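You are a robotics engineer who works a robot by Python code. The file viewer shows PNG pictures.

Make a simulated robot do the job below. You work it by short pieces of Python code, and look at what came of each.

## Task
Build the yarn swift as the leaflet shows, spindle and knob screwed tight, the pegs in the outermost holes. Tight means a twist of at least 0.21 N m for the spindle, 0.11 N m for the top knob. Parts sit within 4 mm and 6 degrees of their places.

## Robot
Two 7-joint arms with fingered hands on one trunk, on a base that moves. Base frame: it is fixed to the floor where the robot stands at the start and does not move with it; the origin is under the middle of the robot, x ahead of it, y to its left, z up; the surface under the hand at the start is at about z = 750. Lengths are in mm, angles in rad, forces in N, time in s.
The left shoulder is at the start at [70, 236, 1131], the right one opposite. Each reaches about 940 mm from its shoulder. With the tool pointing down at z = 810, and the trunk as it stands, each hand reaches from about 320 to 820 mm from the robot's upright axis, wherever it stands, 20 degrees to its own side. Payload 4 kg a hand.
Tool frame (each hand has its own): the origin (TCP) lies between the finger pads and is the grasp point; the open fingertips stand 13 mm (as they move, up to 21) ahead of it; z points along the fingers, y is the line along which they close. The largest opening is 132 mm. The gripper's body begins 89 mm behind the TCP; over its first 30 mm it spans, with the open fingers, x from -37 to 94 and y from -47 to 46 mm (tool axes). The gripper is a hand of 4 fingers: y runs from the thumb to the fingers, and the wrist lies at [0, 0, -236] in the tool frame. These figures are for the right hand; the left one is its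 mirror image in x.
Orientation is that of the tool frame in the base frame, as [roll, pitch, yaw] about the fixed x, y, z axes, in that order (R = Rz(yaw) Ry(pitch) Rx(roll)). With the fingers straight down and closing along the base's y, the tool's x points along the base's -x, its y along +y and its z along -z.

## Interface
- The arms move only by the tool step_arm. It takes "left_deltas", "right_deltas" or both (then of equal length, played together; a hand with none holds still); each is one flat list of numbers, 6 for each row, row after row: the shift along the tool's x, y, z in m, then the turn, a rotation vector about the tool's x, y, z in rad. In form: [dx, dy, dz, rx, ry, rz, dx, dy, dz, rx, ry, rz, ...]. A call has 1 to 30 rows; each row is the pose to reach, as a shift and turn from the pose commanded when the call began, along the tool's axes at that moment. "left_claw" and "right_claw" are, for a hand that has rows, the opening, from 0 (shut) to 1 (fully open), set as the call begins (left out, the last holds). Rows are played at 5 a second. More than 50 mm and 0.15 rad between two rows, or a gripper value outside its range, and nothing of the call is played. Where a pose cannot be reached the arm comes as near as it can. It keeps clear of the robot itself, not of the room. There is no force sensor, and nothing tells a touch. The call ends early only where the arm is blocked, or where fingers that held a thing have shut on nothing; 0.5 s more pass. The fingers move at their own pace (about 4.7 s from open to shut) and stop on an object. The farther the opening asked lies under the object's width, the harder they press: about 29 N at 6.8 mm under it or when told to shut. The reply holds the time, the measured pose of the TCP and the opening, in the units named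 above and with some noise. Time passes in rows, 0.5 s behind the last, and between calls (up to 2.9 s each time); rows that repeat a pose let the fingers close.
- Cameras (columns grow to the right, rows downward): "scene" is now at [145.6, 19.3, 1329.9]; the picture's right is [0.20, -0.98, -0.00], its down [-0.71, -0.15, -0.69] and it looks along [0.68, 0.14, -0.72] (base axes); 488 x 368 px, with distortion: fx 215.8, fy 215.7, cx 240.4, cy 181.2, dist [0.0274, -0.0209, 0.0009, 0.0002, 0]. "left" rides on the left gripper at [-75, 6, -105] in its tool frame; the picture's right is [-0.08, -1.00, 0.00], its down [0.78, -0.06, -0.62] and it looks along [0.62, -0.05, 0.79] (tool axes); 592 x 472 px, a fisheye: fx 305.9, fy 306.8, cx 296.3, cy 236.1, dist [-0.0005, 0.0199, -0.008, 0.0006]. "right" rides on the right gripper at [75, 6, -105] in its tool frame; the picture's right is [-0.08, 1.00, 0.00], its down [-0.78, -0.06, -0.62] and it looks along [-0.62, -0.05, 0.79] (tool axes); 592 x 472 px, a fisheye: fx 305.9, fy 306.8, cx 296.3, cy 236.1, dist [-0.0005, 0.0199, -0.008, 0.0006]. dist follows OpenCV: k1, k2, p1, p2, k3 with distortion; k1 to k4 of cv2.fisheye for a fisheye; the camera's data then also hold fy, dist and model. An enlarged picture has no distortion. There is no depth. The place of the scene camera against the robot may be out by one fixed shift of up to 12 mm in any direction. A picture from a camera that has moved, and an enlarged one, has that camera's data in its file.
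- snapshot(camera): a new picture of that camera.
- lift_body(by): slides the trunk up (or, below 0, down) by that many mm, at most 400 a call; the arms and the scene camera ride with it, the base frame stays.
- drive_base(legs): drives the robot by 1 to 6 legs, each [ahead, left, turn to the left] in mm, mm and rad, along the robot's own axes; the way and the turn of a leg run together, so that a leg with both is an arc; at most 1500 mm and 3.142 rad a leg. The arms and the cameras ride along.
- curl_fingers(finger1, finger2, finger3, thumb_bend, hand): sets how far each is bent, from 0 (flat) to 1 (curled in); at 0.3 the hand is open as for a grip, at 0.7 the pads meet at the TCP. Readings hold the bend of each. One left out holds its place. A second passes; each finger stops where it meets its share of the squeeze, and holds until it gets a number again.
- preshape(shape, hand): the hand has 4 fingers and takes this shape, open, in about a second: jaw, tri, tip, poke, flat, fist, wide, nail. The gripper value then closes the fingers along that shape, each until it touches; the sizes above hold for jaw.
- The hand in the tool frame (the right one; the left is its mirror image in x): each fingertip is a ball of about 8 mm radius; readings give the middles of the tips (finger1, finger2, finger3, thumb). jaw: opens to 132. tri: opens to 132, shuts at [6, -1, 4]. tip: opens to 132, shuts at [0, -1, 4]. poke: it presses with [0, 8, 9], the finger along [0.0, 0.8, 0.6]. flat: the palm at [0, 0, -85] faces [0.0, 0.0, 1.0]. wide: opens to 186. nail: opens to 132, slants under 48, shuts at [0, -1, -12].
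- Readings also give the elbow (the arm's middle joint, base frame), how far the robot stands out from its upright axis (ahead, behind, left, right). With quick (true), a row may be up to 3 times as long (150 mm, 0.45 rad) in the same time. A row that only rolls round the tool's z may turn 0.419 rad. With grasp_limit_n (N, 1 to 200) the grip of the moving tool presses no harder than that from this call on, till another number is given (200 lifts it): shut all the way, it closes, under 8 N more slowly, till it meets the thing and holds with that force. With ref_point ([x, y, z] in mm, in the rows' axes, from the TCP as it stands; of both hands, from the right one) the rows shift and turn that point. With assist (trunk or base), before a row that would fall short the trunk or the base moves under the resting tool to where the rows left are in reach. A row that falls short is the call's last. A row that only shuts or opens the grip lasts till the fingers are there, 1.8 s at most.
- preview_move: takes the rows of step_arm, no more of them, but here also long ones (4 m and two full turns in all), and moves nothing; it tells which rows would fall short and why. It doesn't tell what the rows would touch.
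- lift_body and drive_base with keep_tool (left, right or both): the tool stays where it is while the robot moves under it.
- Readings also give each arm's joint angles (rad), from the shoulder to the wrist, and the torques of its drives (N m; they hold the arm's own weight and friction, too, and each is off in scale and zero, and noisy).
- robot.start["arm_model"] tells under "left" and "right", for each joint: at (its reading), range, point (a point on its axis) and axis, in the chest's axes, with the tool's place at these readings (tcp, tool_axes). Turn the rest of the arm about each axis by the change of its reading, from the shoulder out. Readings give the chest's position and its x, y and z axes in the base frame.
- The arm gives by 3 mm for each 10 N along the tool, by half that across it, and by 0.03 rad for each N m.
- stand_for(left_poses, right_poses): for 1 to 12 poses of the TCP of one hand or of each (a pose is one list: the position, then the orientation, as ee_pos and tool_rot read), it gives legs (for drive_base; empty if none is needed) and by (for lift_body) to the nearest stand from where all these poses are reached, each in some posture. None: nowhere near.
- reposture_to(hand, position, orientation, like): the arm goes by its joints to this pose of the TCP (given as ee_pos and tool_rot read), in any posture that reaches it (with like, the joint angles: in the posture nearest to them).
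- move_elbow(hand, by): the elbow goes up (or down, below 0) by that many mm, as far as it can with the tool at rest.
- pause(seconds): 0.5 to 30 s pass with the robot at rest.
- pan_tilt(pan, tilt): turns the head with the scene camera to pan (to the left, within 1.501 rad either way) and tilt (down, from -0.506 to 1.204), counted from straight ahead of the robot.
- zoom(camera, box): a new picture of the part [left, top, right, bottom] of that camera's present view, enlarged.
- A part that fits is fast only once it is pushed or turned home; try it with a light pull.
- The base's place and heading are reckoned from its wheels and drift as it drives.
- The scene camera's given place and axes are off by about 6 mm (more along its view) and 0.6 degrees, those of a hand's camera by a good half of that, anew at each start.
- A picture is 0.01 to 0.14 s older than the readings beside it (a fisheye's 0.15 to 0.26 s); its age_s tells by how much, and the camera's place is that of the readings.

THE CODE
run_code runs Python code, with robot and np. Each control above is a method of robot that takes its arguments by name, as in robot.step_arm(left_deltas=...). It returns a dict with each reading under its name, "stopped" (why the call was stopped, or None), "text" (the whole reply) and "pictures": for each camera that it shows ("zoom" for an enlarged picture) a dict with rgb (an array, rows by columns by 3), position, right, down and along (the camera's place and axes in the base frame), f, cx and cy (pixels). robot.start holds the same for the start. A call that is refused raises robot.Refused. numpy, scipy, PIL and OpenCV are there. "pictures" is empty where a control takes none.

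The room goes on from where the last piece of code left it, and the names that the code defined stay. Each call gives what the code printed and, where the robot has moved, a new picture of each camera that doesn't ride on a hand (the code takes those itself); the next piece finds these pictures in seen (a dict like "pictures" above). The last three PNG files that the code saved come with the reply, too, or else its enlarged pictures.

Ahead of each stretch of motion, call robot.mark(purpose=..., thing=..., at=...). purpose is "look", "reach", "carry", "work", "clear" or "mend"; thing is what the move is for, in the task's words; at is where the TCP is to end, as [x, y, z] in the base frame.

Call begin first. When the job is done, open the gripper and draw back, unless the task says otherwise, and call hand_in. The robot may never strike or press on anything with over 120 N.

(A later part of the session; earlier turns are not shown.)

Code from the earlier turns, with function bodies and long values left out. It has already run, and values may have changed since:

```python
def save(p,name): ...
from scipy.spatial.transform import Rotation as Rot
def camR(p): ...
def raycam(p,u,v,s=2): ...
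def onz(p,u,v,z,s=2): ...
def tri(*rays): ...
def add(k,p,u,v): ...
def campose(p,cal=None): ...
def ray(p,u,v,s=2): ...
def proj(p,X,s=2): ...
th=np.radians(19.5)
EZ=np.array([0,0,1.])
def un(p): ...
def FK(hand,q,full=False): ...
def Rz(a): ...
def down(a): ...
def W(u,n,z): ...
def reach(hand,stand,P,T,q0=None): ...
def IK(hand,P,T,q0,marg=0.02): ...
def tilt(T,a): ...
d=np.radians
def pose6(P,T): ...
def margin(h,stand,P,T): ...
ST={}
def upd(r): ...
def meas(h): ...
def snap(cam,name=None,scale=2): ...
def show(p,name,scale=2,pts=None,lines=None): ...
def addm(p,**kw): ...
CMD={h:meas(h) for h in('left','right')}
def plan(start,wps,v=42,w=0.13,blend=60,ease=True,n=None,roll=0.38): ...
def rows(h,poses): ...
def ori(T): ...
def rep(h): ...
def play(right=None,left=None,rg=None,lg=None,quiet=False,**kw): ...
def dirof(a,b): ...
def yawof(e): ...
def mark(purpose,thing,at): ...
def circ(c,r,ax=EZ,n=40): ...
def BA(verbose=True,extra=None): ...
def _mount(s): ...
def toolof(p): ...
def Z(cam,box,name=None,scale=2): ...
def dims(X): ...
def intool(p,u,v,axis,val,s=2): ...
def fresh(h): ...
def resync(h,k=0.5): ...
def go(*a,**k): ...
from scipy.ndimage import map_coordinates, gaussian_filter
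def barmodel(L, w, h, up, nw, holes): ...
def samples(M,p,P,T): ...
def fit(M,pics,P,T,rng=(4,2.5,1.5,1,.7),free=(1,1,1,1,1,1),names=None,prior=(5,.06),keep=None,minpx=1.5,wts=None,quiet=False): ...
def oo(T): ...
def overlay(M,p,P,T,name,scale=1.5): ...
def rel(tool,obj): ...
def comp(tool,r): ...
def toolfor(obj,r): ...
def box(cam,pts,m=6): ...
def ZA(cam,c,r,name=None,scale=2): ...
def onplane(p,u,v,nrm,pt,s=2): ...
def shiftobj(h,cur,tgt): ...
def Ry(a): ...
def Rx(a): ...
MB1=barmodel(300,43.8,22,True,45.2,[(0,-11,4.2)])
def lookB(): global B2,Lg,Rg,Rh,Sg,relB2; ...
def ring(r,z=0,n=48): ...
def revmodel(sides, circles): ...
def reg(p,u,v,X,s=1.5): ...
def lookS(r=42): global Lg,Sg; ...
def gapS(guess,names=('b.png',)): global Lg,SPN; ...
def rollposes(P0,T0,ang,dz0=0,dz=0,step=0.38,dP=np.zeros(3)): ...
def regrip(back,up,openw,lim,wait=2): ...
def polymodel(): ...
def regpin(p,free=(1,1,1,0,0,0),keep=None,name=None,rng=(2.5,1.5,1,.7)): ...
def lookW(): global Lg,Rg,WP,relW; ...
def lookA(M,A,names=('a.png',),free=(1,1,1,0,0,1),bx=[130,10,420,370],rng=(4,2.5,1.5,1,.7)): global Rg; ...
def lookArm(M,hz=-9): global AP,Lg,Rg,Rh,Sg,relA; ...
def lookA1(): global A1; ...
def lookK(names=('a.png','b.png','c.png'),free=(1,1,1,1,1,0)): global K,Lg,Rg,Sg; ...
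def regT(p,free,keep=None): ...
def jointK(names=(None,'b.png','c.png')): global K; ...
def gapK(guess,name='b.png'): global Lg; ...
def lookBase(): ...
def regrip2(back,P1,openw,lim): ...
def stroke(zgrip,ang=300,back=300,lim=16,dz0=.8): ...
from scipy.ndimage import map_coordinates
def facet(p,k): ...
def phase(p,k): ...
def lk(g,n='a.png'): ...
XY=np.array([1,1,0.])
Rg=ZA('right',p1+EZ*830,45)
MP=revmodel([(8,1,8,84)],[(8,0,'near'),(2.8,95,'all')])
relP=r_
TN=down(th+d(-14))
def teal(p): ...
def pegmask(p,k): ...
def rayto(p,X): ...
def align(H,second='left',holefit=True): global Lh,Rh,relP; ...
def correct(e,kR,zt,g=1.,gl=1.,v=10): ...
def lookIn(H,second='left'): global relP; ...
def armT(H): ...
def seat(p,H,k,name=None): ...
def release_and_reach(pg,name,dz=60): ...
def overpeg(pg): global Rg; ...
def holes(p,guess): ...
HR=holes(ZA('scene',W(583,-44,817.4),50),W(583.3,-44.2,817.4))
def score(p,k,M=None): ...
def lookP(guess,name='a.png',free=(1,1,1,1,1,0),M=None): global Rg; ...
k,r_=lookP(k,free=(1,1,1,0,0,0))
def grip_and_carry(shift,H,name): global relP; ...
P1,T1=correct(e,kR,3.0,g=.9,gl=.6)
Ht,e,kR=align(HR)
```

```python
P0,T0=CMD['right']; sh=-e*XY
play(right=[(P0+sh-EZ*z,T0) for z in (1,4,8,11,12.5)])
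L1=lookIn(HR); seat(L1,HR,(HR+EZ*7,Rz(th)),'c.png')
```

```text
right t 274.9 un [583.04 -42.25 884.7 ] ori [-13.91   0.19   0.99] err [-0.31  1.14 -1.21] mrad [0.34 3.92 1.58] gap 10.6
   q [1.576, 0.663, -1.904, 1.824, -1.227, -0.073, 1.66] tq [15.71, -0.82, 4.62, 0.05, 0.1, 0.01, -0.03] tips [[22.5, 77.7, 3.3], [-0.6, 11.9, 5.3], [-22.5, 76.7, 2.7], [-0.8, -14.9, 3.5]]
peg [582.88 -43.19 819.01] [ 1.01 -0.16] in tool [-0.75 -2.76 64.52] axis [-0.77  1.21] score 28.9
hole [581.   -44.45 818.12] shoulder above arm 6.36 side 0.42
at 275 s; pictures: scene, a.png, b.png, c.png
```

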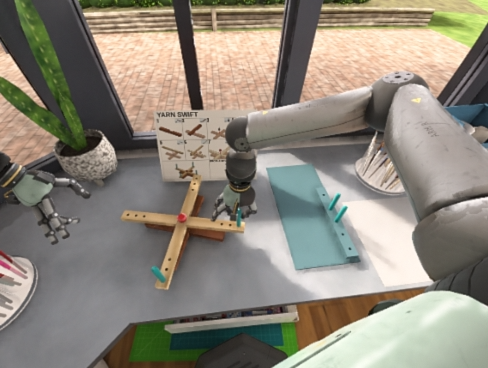

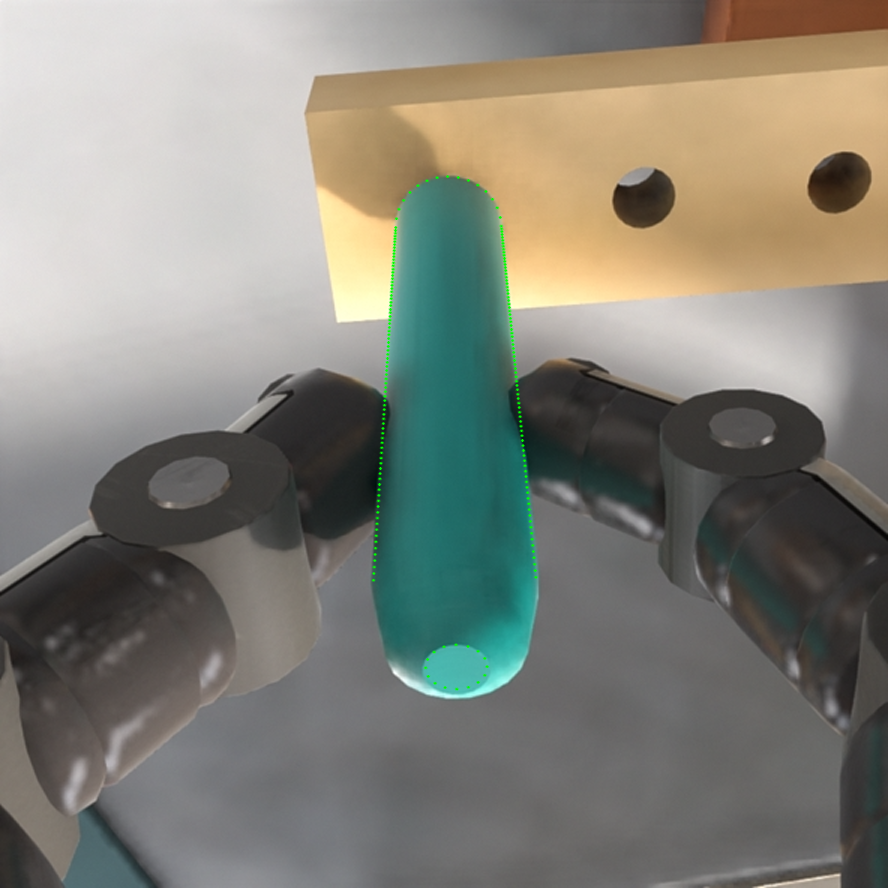

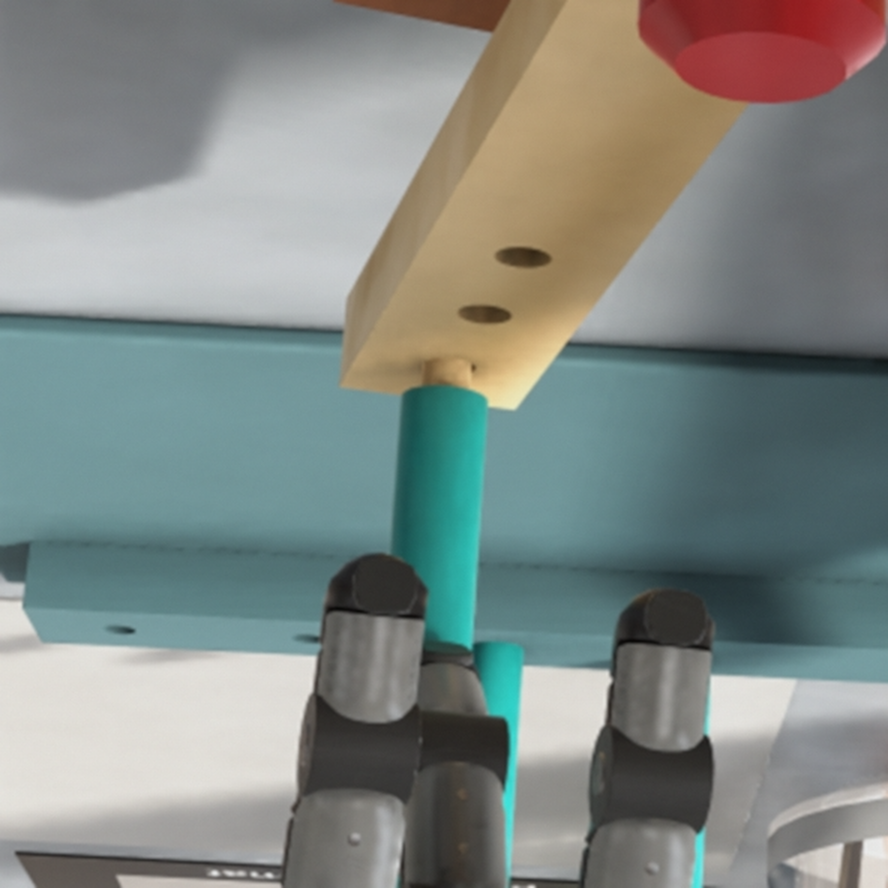

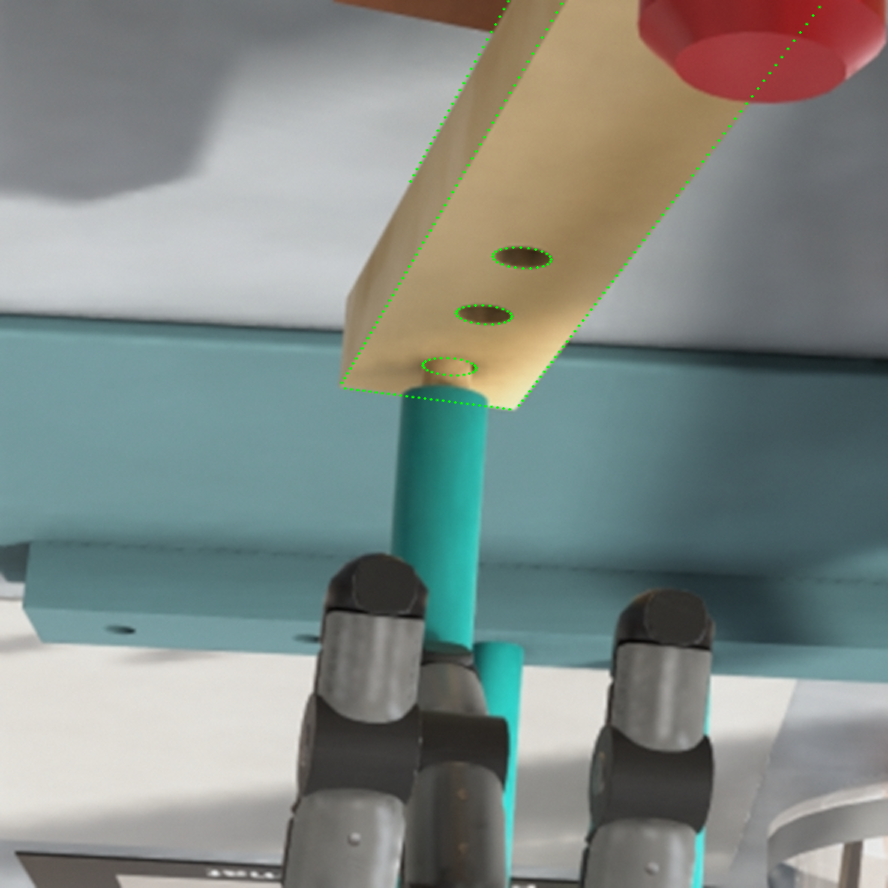

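```python
KC=W(630.5,149.5,0)
S_=ZA('scene',KC+EZ*785,170); Lw=ZA('left',KC+EZ*785,170)
def fitBase(pics,names=None,yaw=72):
    return fit(MB1,pics,KC+EZ*772.4,Rz(th+d(yaw)),free=(1,1,0,0,0,1),rng=(5,3,2,1.5,1),names=names,keep=lambda j,X,uv:(np.abs(X[:,0])>60)&((X[:,1]>15)|(np.abs(X[:,0])>148)),prior=(2,.1))
bb=fitBase([S_],['a.png'])
b2=fit(MB1,[Lw],KC+EZ*772.4,Rz(th+d(72-90)),free=(1,1,0,0,0,1),rng=(5,3,2,1.5,1),names=['b.png'],keep=lambda j,X,uv:(np.abs(X[:,0])>60)&((X[:,1]>15)|(np.abs(X[:,0])>148)),prior=(2,.1))
print('arm angle',np.degrees(np.arctan2(*(un(W(581.2,-44.3,0)-KC)[[1,0]]))))
print('left tips',[un(meas('left')[0]+meas('left')[1]@np.array(t)) for t in ST['left_fingertips']])
```

```text
scene 150 med res mm 0.24
fit [629.79 147.19 772.4 ] yaw,up.u,up.n [71.04  0.    0.  ]
   left 221 med res mm 0.16
fit [629.97 147.83 772.4 ] yaw,up.u,up.n [-19.52   0.     0.  ]
arm angle -104.27251338440037
left tips [array([523.54, 440.56, 959.52]), array([584.53, 409.52, 954.79]), array([521.48, 400.57, 982.77]), array([668.24, 409.36, 957.16])]
at 275 s; pictures: a.png, b.png
```

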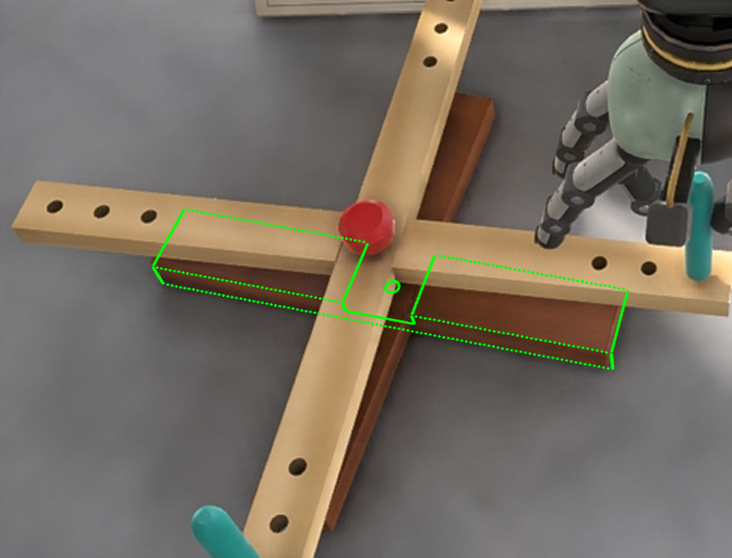

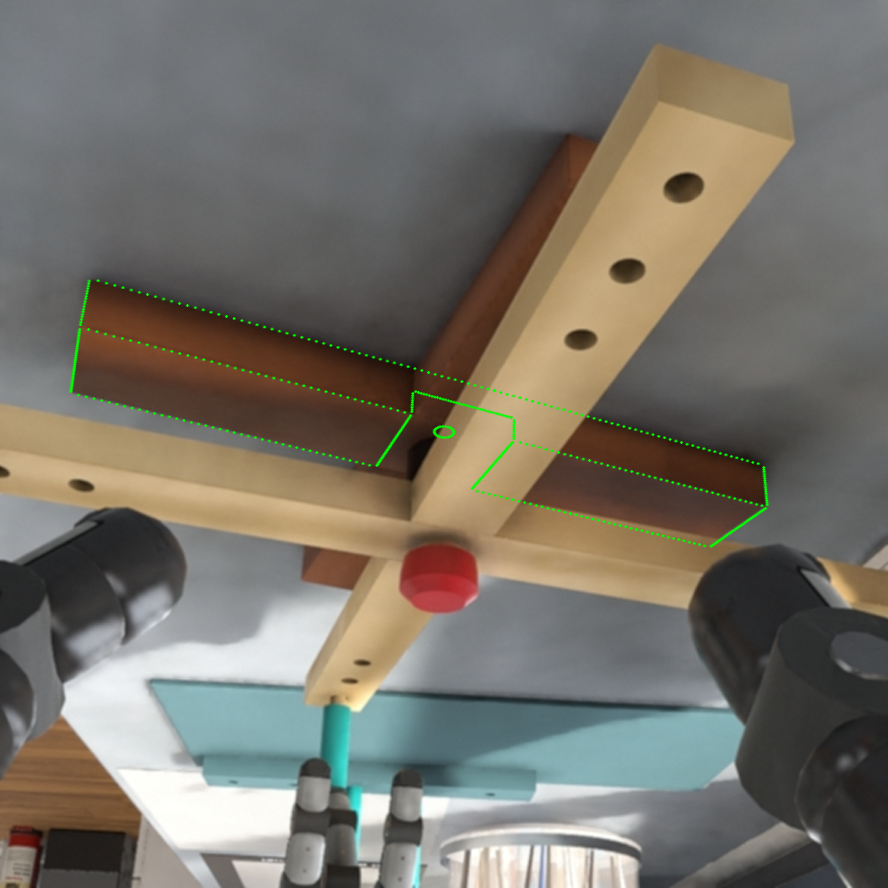

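```python
def arc(P0,T0,H,ang,dz,comp_=W(1.3,-0.2,0),step=0.1):
    prof=lambda m:np.minimum(1,np.minimum((np.arange(m)+1)/4,(m-np.arange(m))/5))
    m=1
    while prof(m).sum()*step<ang: m+=1
    a=np.cumsum(prof(m))/prof(m).sum()*ang; v=(H-KC)*XY
    return [(P0-EZ*dz*.5,T0),(P0-EZ*dz*.9,T0)]+[(P0-EZ*dz+Rz(-x)@v-v+comp_*x/ang,T0) for x in a]
path=arc(*CMD['right'],W(581.2,-44.3,0),d(95),6.5)
print(len(path),robot.preview_move(right_deltas=rows('right',path))['text'][:60])
mark('work','arms',path[-1][0])
play(right=path)
HN=KC+Rz(th+d(-199.2))@np.array([200,0,0])+EZ*817.4
L1=lookIn(HN); seat(L1,HN,(HN,Rz(th)))
Lw=ZA('left',KC+EZ*800,250,'c.png',1.5)
```

```text
23 every row is in reach
right fingertips at the last pose, as 
right t 280.7 un [441.72 216.25 881.9 ] ori [-13.91   0.26   1.03] err [-3.47  0.04  2.49] mrad [1.07 2.71 1.58] gap 10.6
   q [1.562, -0.094, -1.895, 1.555, -1.225, -0.014, 2.166] tq [15.44, -0.23, 4.68, -1.56, 0.07, 0.09, 0.03] tips [[22.5, 77.7, 3.3], [-0.6, 11.9, 5.3], [-22.5, 76.7, 2.7], [-0.8, -14.9, 3.5]]
peg [441.7  212.98 817.62] [0.16 0.39] in tool [-0.26 -2.82 62.58] axis [0.06 1.48] score 30.8
hole [440.75 213.4  817.45] shoulder above arm 0.96 side 0.39
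at 281 s; pictures: scene, a.png, b.png, c.png
```

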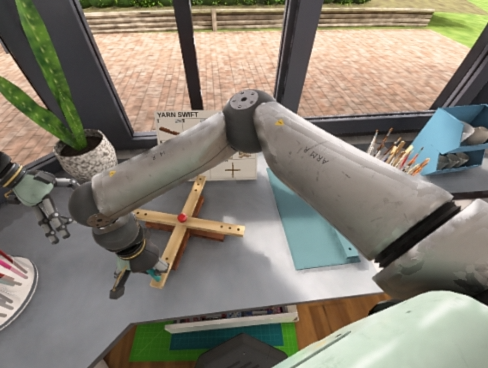

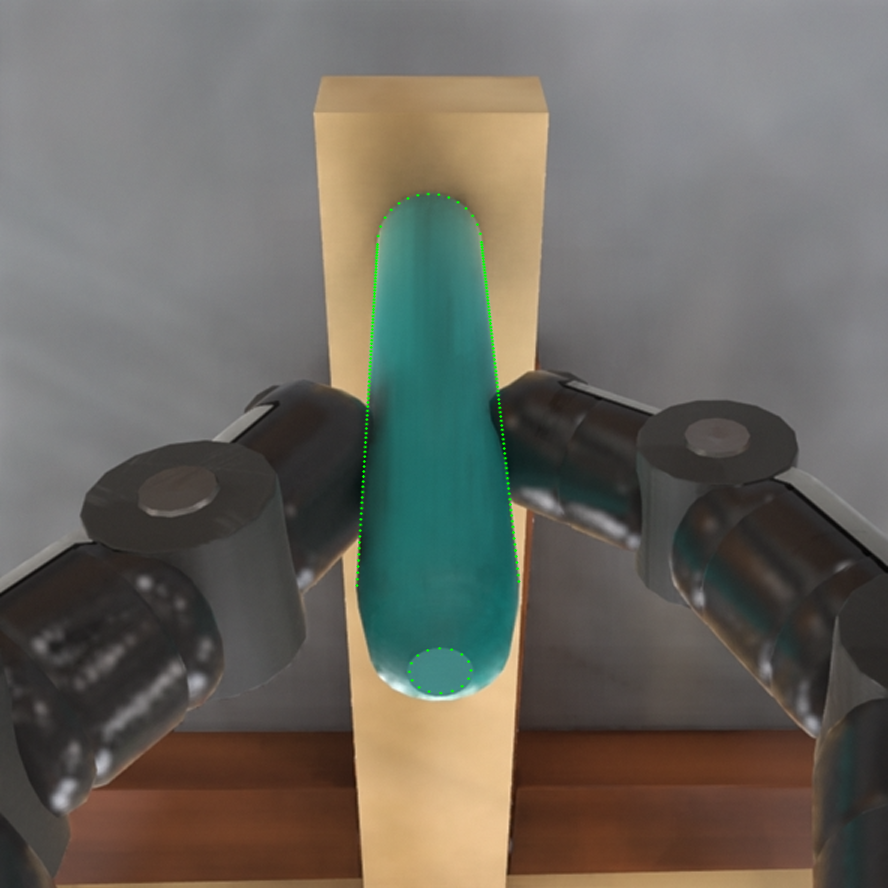

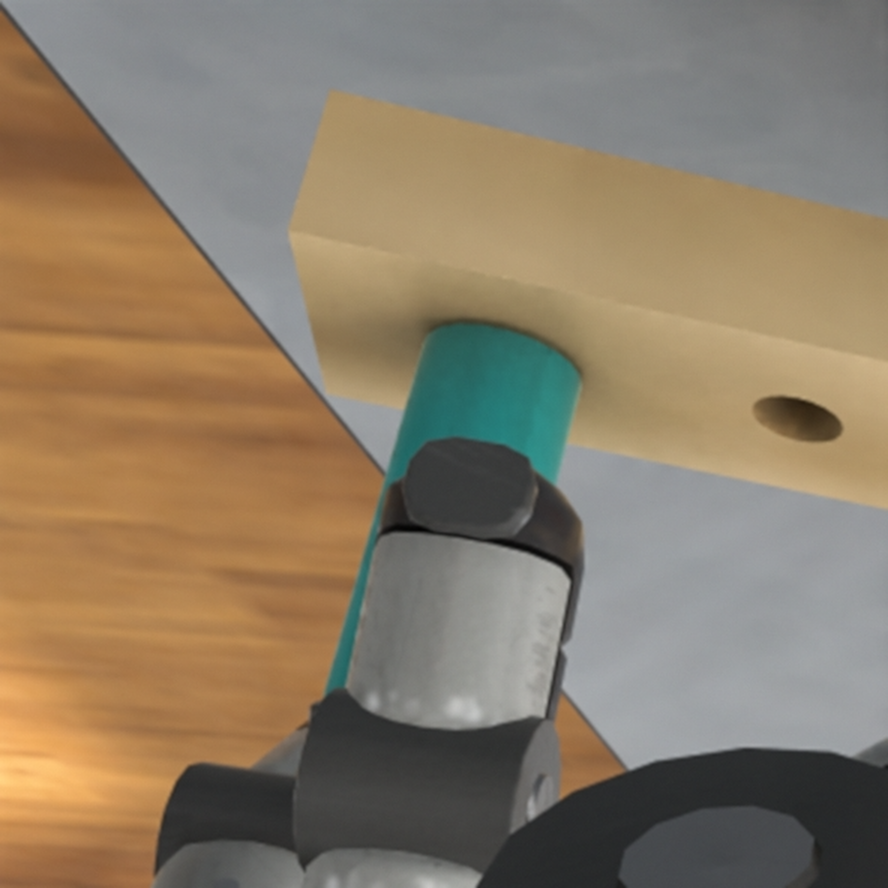

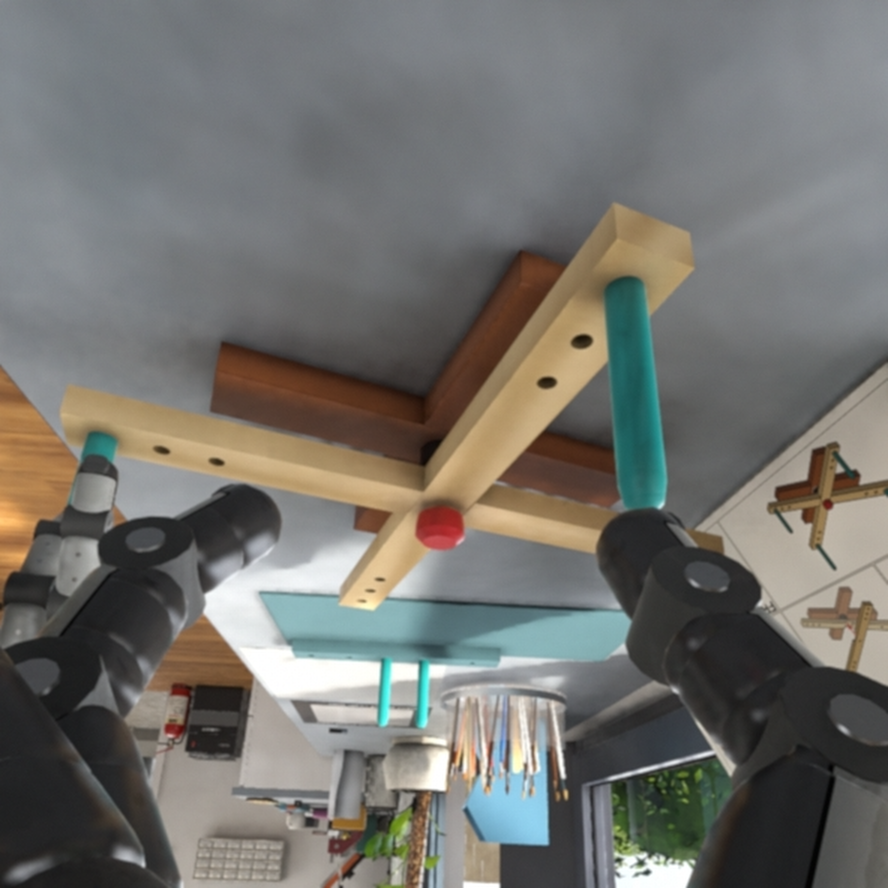

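```python
P0,T0=CMD['right']
mark('clear','second peg',P0+EZ*57)
play(right=[(P0-EZ*2.8,T0)],quiet=True)
p3=W(578.0,-415.2,0)
release_and_reach(p3+W(1.5,0.5,0),'third peg')
k,r_=overpeg(p3)
L6=ZA('left',HN+EZ*15,40,'b.png',1.5); seat(L6,HN-EZ*1,(HN-EZ*1,Rz(th)))
S_=ZA('scene',KC+EZ*800,270,'c.png',2)
g=KC+Rz(th+d(-108.5))@np.array([200,0,0])+EZ*818
HR=holes(ZA('scene',g,50),g); print(un(g),un(HR))
```

```text
right t 287.6 un [ 577.28 -413.52  898.  ] ori [-5.37  0.01  0.15] err [-2.22  1.18 -2.  ] mrad [ 2.58 -0.23 -6.48] gap 35.3
   q [1.922, 1.508, -2.229, 1.765, -1.265, -0.03, 0.611] tq [8.46, -7.49, 5.08, -0.11, -0.09, 0.1, 0.09] tips [[23.7, 102.1, -11.9], [-0.3, 25.8, 6.7], [-23.2, 101.9, -11.9], [-0.1, -28.4, 4.0]]
   right 195 med res mm 0.06
fit [ 577.83 -416.12  776.53] yaw,up.u,up.n [0. 0. 0.]
[ -1.72  -3.01 120.24]
hole [440.73 213.16 815.9 ] shoulder above arm -0.30 side 0.17
[567.04 -40.16 818.  ] [569.34 -40.14 818.  ]
at 288 s; pictures: scene, a.png, b.png, c.png
```

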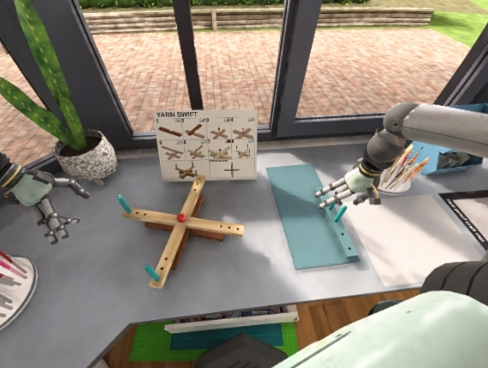

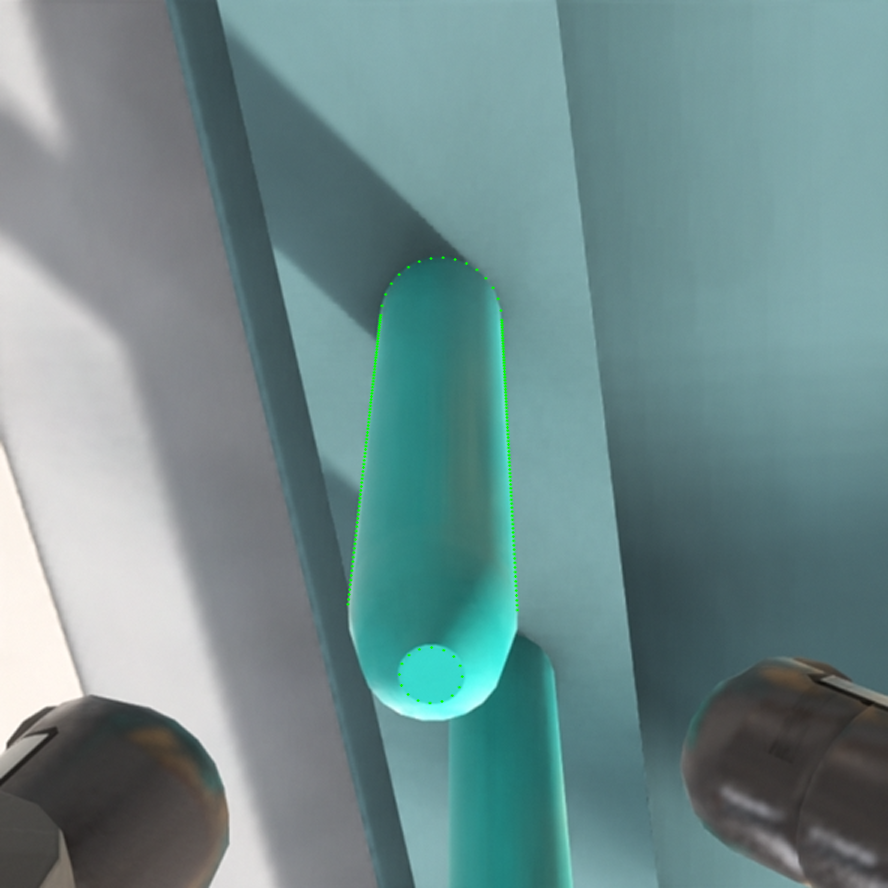

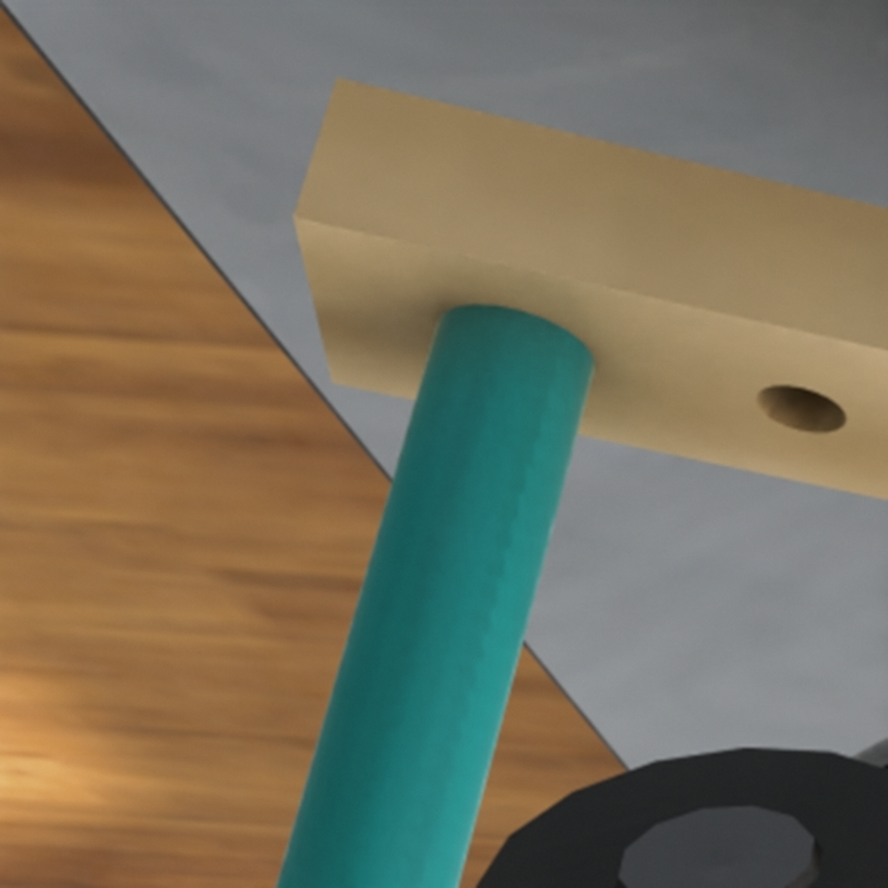

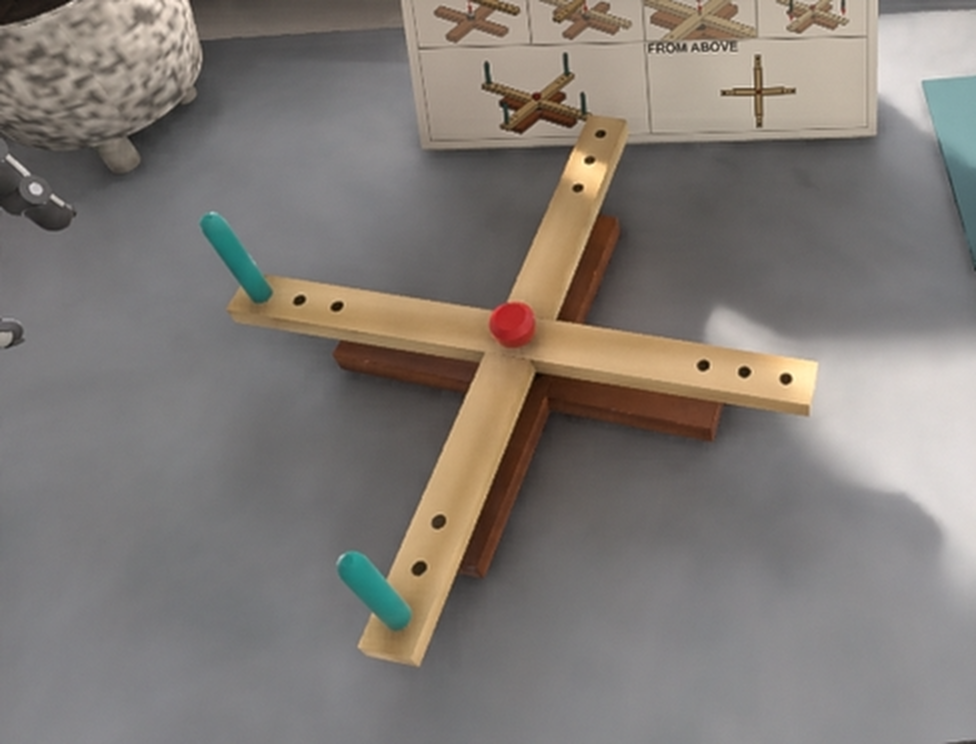

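```python
def descend_peg():
    global k,r_
    P0,T0=CMD['right']
    go(right=[(P0+T0@np.array([r_[0]+1.2,r_[1]-.4,0])-EZ*(r_[2]-59),None)],v=26,rg=30)
    k,r_=lookP(k,free=(1,1,1,0,0,0))
    k,r_=lookP(k)
descend_peg()
```

```text
right t 289.5 un [ 578.01 -418.34  838.  ] ori [-5.37  0.    0.03] err [-1.71 -0.2  -0.76] mrad [ 0.59 -0.05 -6.48] gap 29.4
   q [1.646, 1.445, -2.149, 1.681, -1.07, -0.038, 0.588] tq [7.97, -2.45, 4.12, -0.17, 0.04, 0.2, 0.1] tips [[22.5, 100.2, -10.3], [0.2, 22.2, 4.7], [-22.7, 101.9, -10.6], [-0.2, -23.9, 4.2]]
peg [ 578.45 -416.5   776.67] [0. 0.] in tool [-0.02  2.42 61.07] axis [ 0.04 -0.04] score 31.8
peg [ 579.04 -416.64  774.71] [ 0.89 -0.25] in tool [-0.62  2.34 63.04] axis [-0.86 -0.21] score 30.4
at 290 s; pictures: scene, a.png
```

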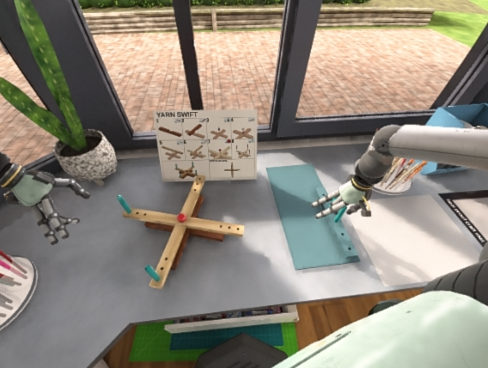

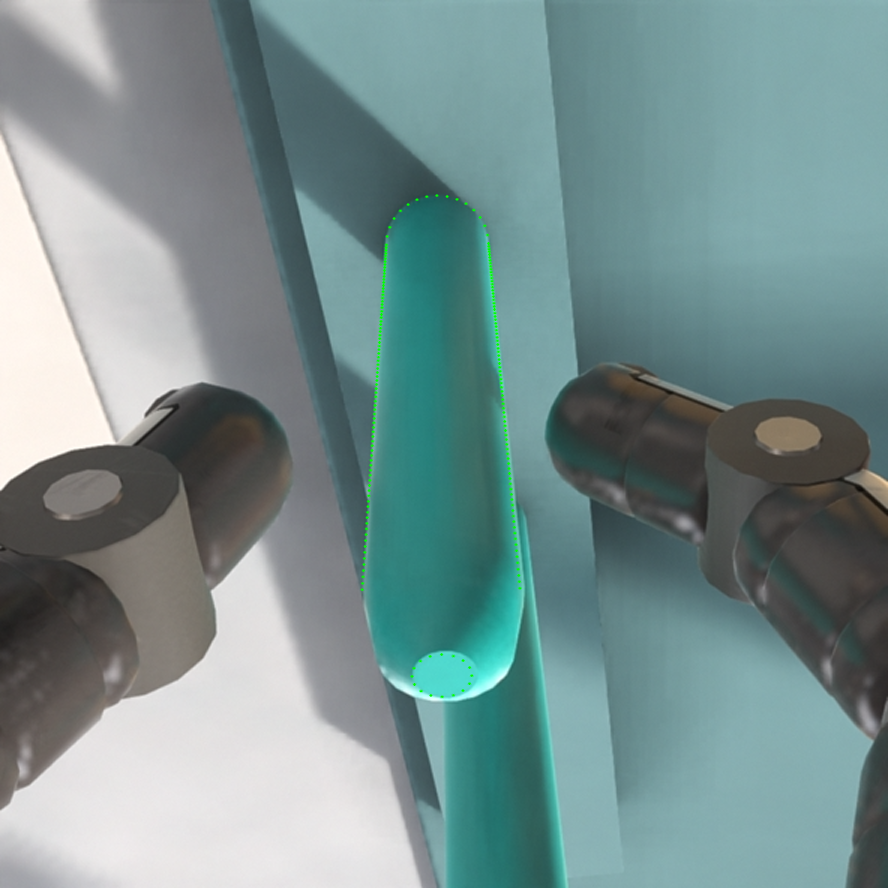

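```python
k=(W(578.4,-416.4,776.7),Rz(th)); HR=W(568.3,-40.3,818.8)
if grip_and_carry([0,3.4,0],HR-W(1.5,0,0),'third peg'):
    Ht,e,kR=align(HR)
```

```text
right t 290.6 un [ 578.17 -414.58  838.3 ] ori [-5.37  0.12  0.02] err [-1.84  0.17 -0.46] mrad [ 0.41 -2.05 -6.48] gap 12.0
   q [1.646, 1.442, -2.145, 1.688, -1.072, -0.042, 0.599] tq [8.65, -2.12, 4.19, -1.41, -0.02, 0.28, -0.02] tips [[23.4, 99.4, -9.7], [0.2, 15.2, 5.3], [-22.7, 101.9, -10.6], [0.0, -15.7, 3.2]]
peg [ 579.04 -415.35  776.22] [0.23 1.6 ] in tool [-0.03 -1.68 61.87] axis [-0.07  1.61] score 29.6
right t 294.1 un [569.45 -39.87 908.6 ] ori [-13.74   0.48   1.98] err [-0.07 -0.19 -0.12] mrad [-2.57  1.93  4.62] gap 13.1
   q [1.609, 0.691, -1.881, 1.911, -1.25, -0.066, 1.717] tq [15.1, -0.88, 4.81, -0.85, 0.09, 0.15, 0.12] tips [[23.1, 77.4, 4.4], [0.6, 13.3, 4.3], [-23.8, 84.8, 1.9], [0.2, -14.5, 3.7]]
peg [569.2  -39.54 845.54] [ 0.48 -0.12] in tool [-0.46 -2.31 61.58] axis [-0.35  2.15] score 29.1
hole [568.55 -37.99 820.54] [0.41 0.41] shoulder [567.48 -39.07 848.84] [0.34 0.34] tip-hole [-1.19 -1.05 14.29] lean [ 0.48 -0.12] | hand cam only [-0.52 -1.26 12.74]
at 294 s; pictures: scene, c.png, a.png, b.png
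```

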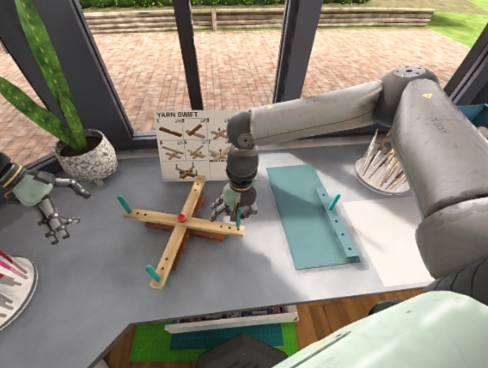

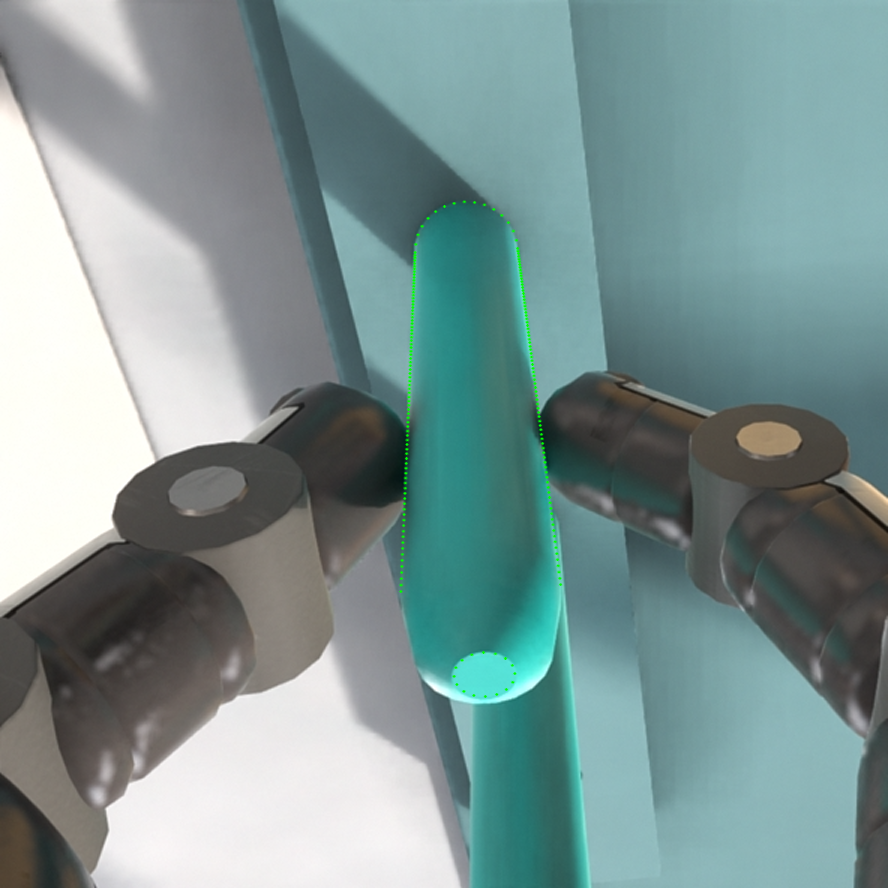

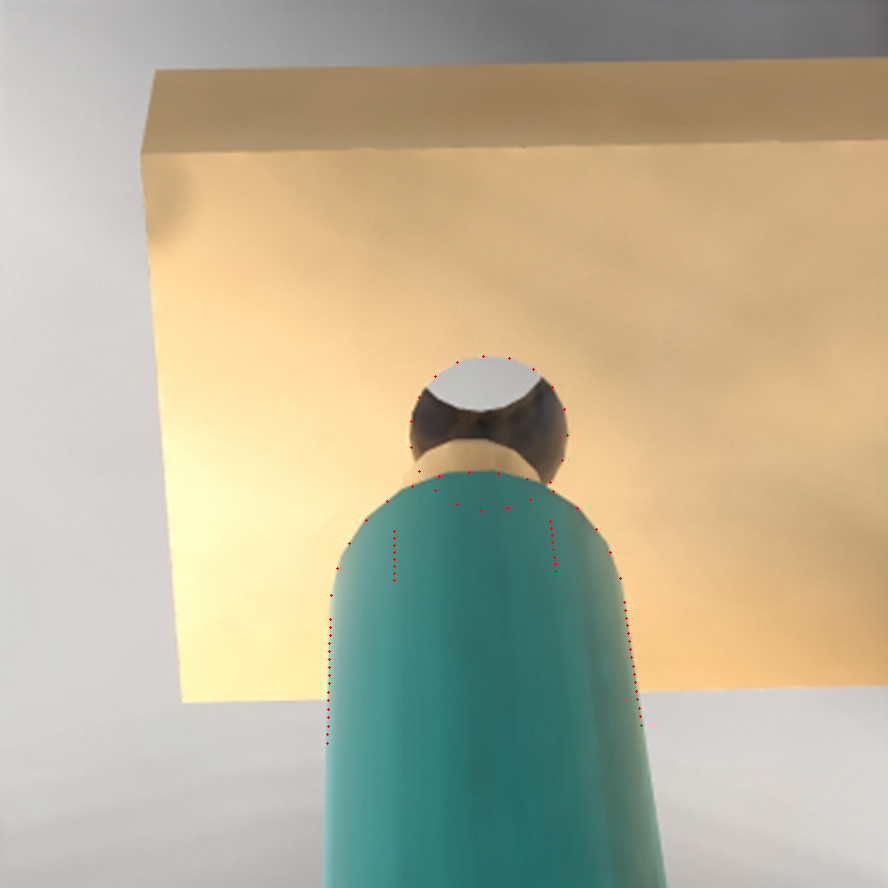

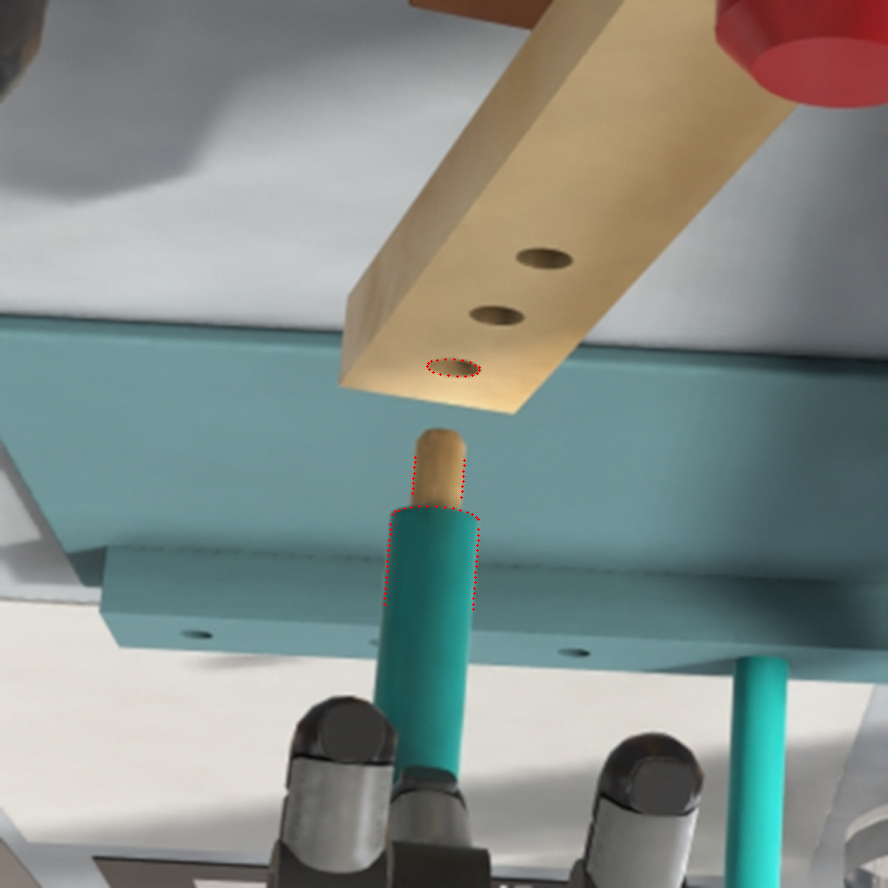

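```python
P0,T0=CMD['right']
go(right=[(P0+W(1.1,0.1,-12.3),None)],v=8)
Ht,e,kR=align(HR)
```

```text
right t 295.5 un [569.57 -38.64 895.6 ] ori [-13.74   0.47   2.16] err [-1.05  0.94 -0.82] mrad [0.58 2.19 4.62] gap 13.1
   q [1.585, 0.684, -1.888, 1.89, -1.23, -0.086, 1.702] tq [15.68, -0.37, 5.44, 0.17, -0.07, 0.03, 0.13] tips [[23.1, 77.4, 4.4], [0.6, 13.3, 4.3], [-23.8, 84.8, 1.9], [0.2, -14.5, 3.7]]
peg [569.09 -38.62 832.47] [ 0.39 -0.17] in tool [-0.5  -2.32 61.63] axis [-0.33  2.14] score 28.9
hole [567.85 -40.32 819.1 ] [0.44 0.44] shoulder [568.4  -38.41 835.13] [0.39 0.39] tip-hole [0.46 1.95 2.03] lean [ 0.39 -0.17] | hand cam only [ 1.49  1.67 -0.33]
at 296 s; pictures: scene, a.png, b.png
```

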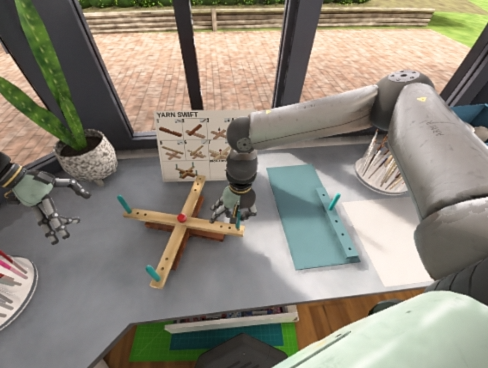

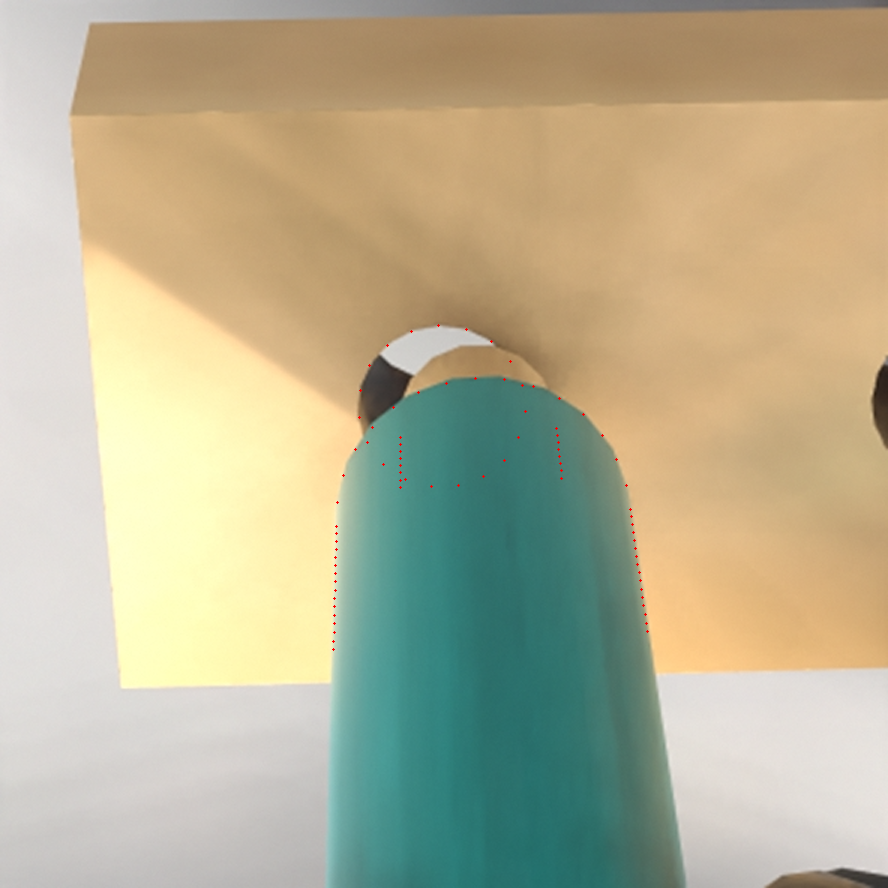

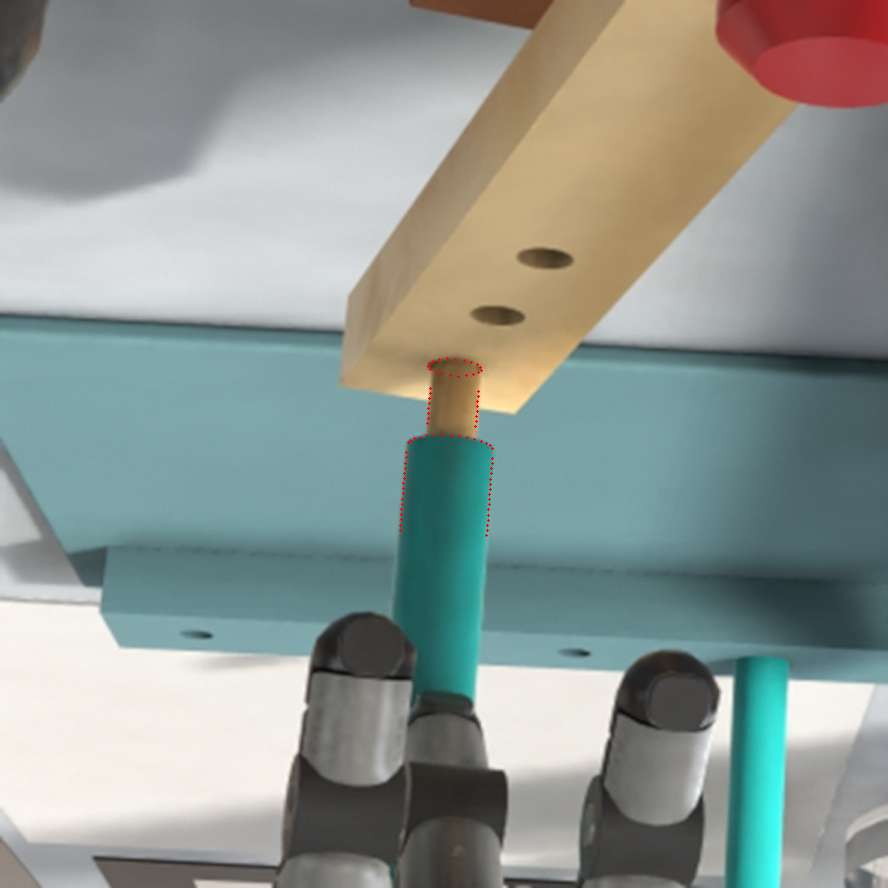

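```python
P0,T0=CMD['right']; sh=-e*XY*1.1
play(right=[(P0+sh-EZ*z,T0) for z in (0,1.5,5,8,9.5)])
L1=lookIn(HR); seat(L1,HR,(HR+EZ*7,Rz(th)),None)
```

```text
right t 296.9 un [568.36 -40.87 888.2 ] ori [-13.73   0.58   2.13] err [-1.76  0.87  1.28] mrad [0.1  0.24 4.62] gap 13.1
   q [1.569, 0.688, -1.894, 1.888, -1.218, -0.101, 1.695] tq [15.18, 0.25, 4.83, -0.64, -0.01, 0.21, -0.01] tips [[23.1, 77.4, 4.4], [0.6, 13.3, 4.3], [-23.8, 84.8, 1.9], [0.2, -14.5, 3.7]]
peg [567.86 -42.09 825.48] [ 0.02 -0.05] in tool [-0.64 -2.32 61.29] axis [-0.    2.17] score 29.3
hole [567.01 -40.17 818.65] shoulder above arm 8.88 side 0.56
at 297 s; pictures: scene, a.png, b.png
```

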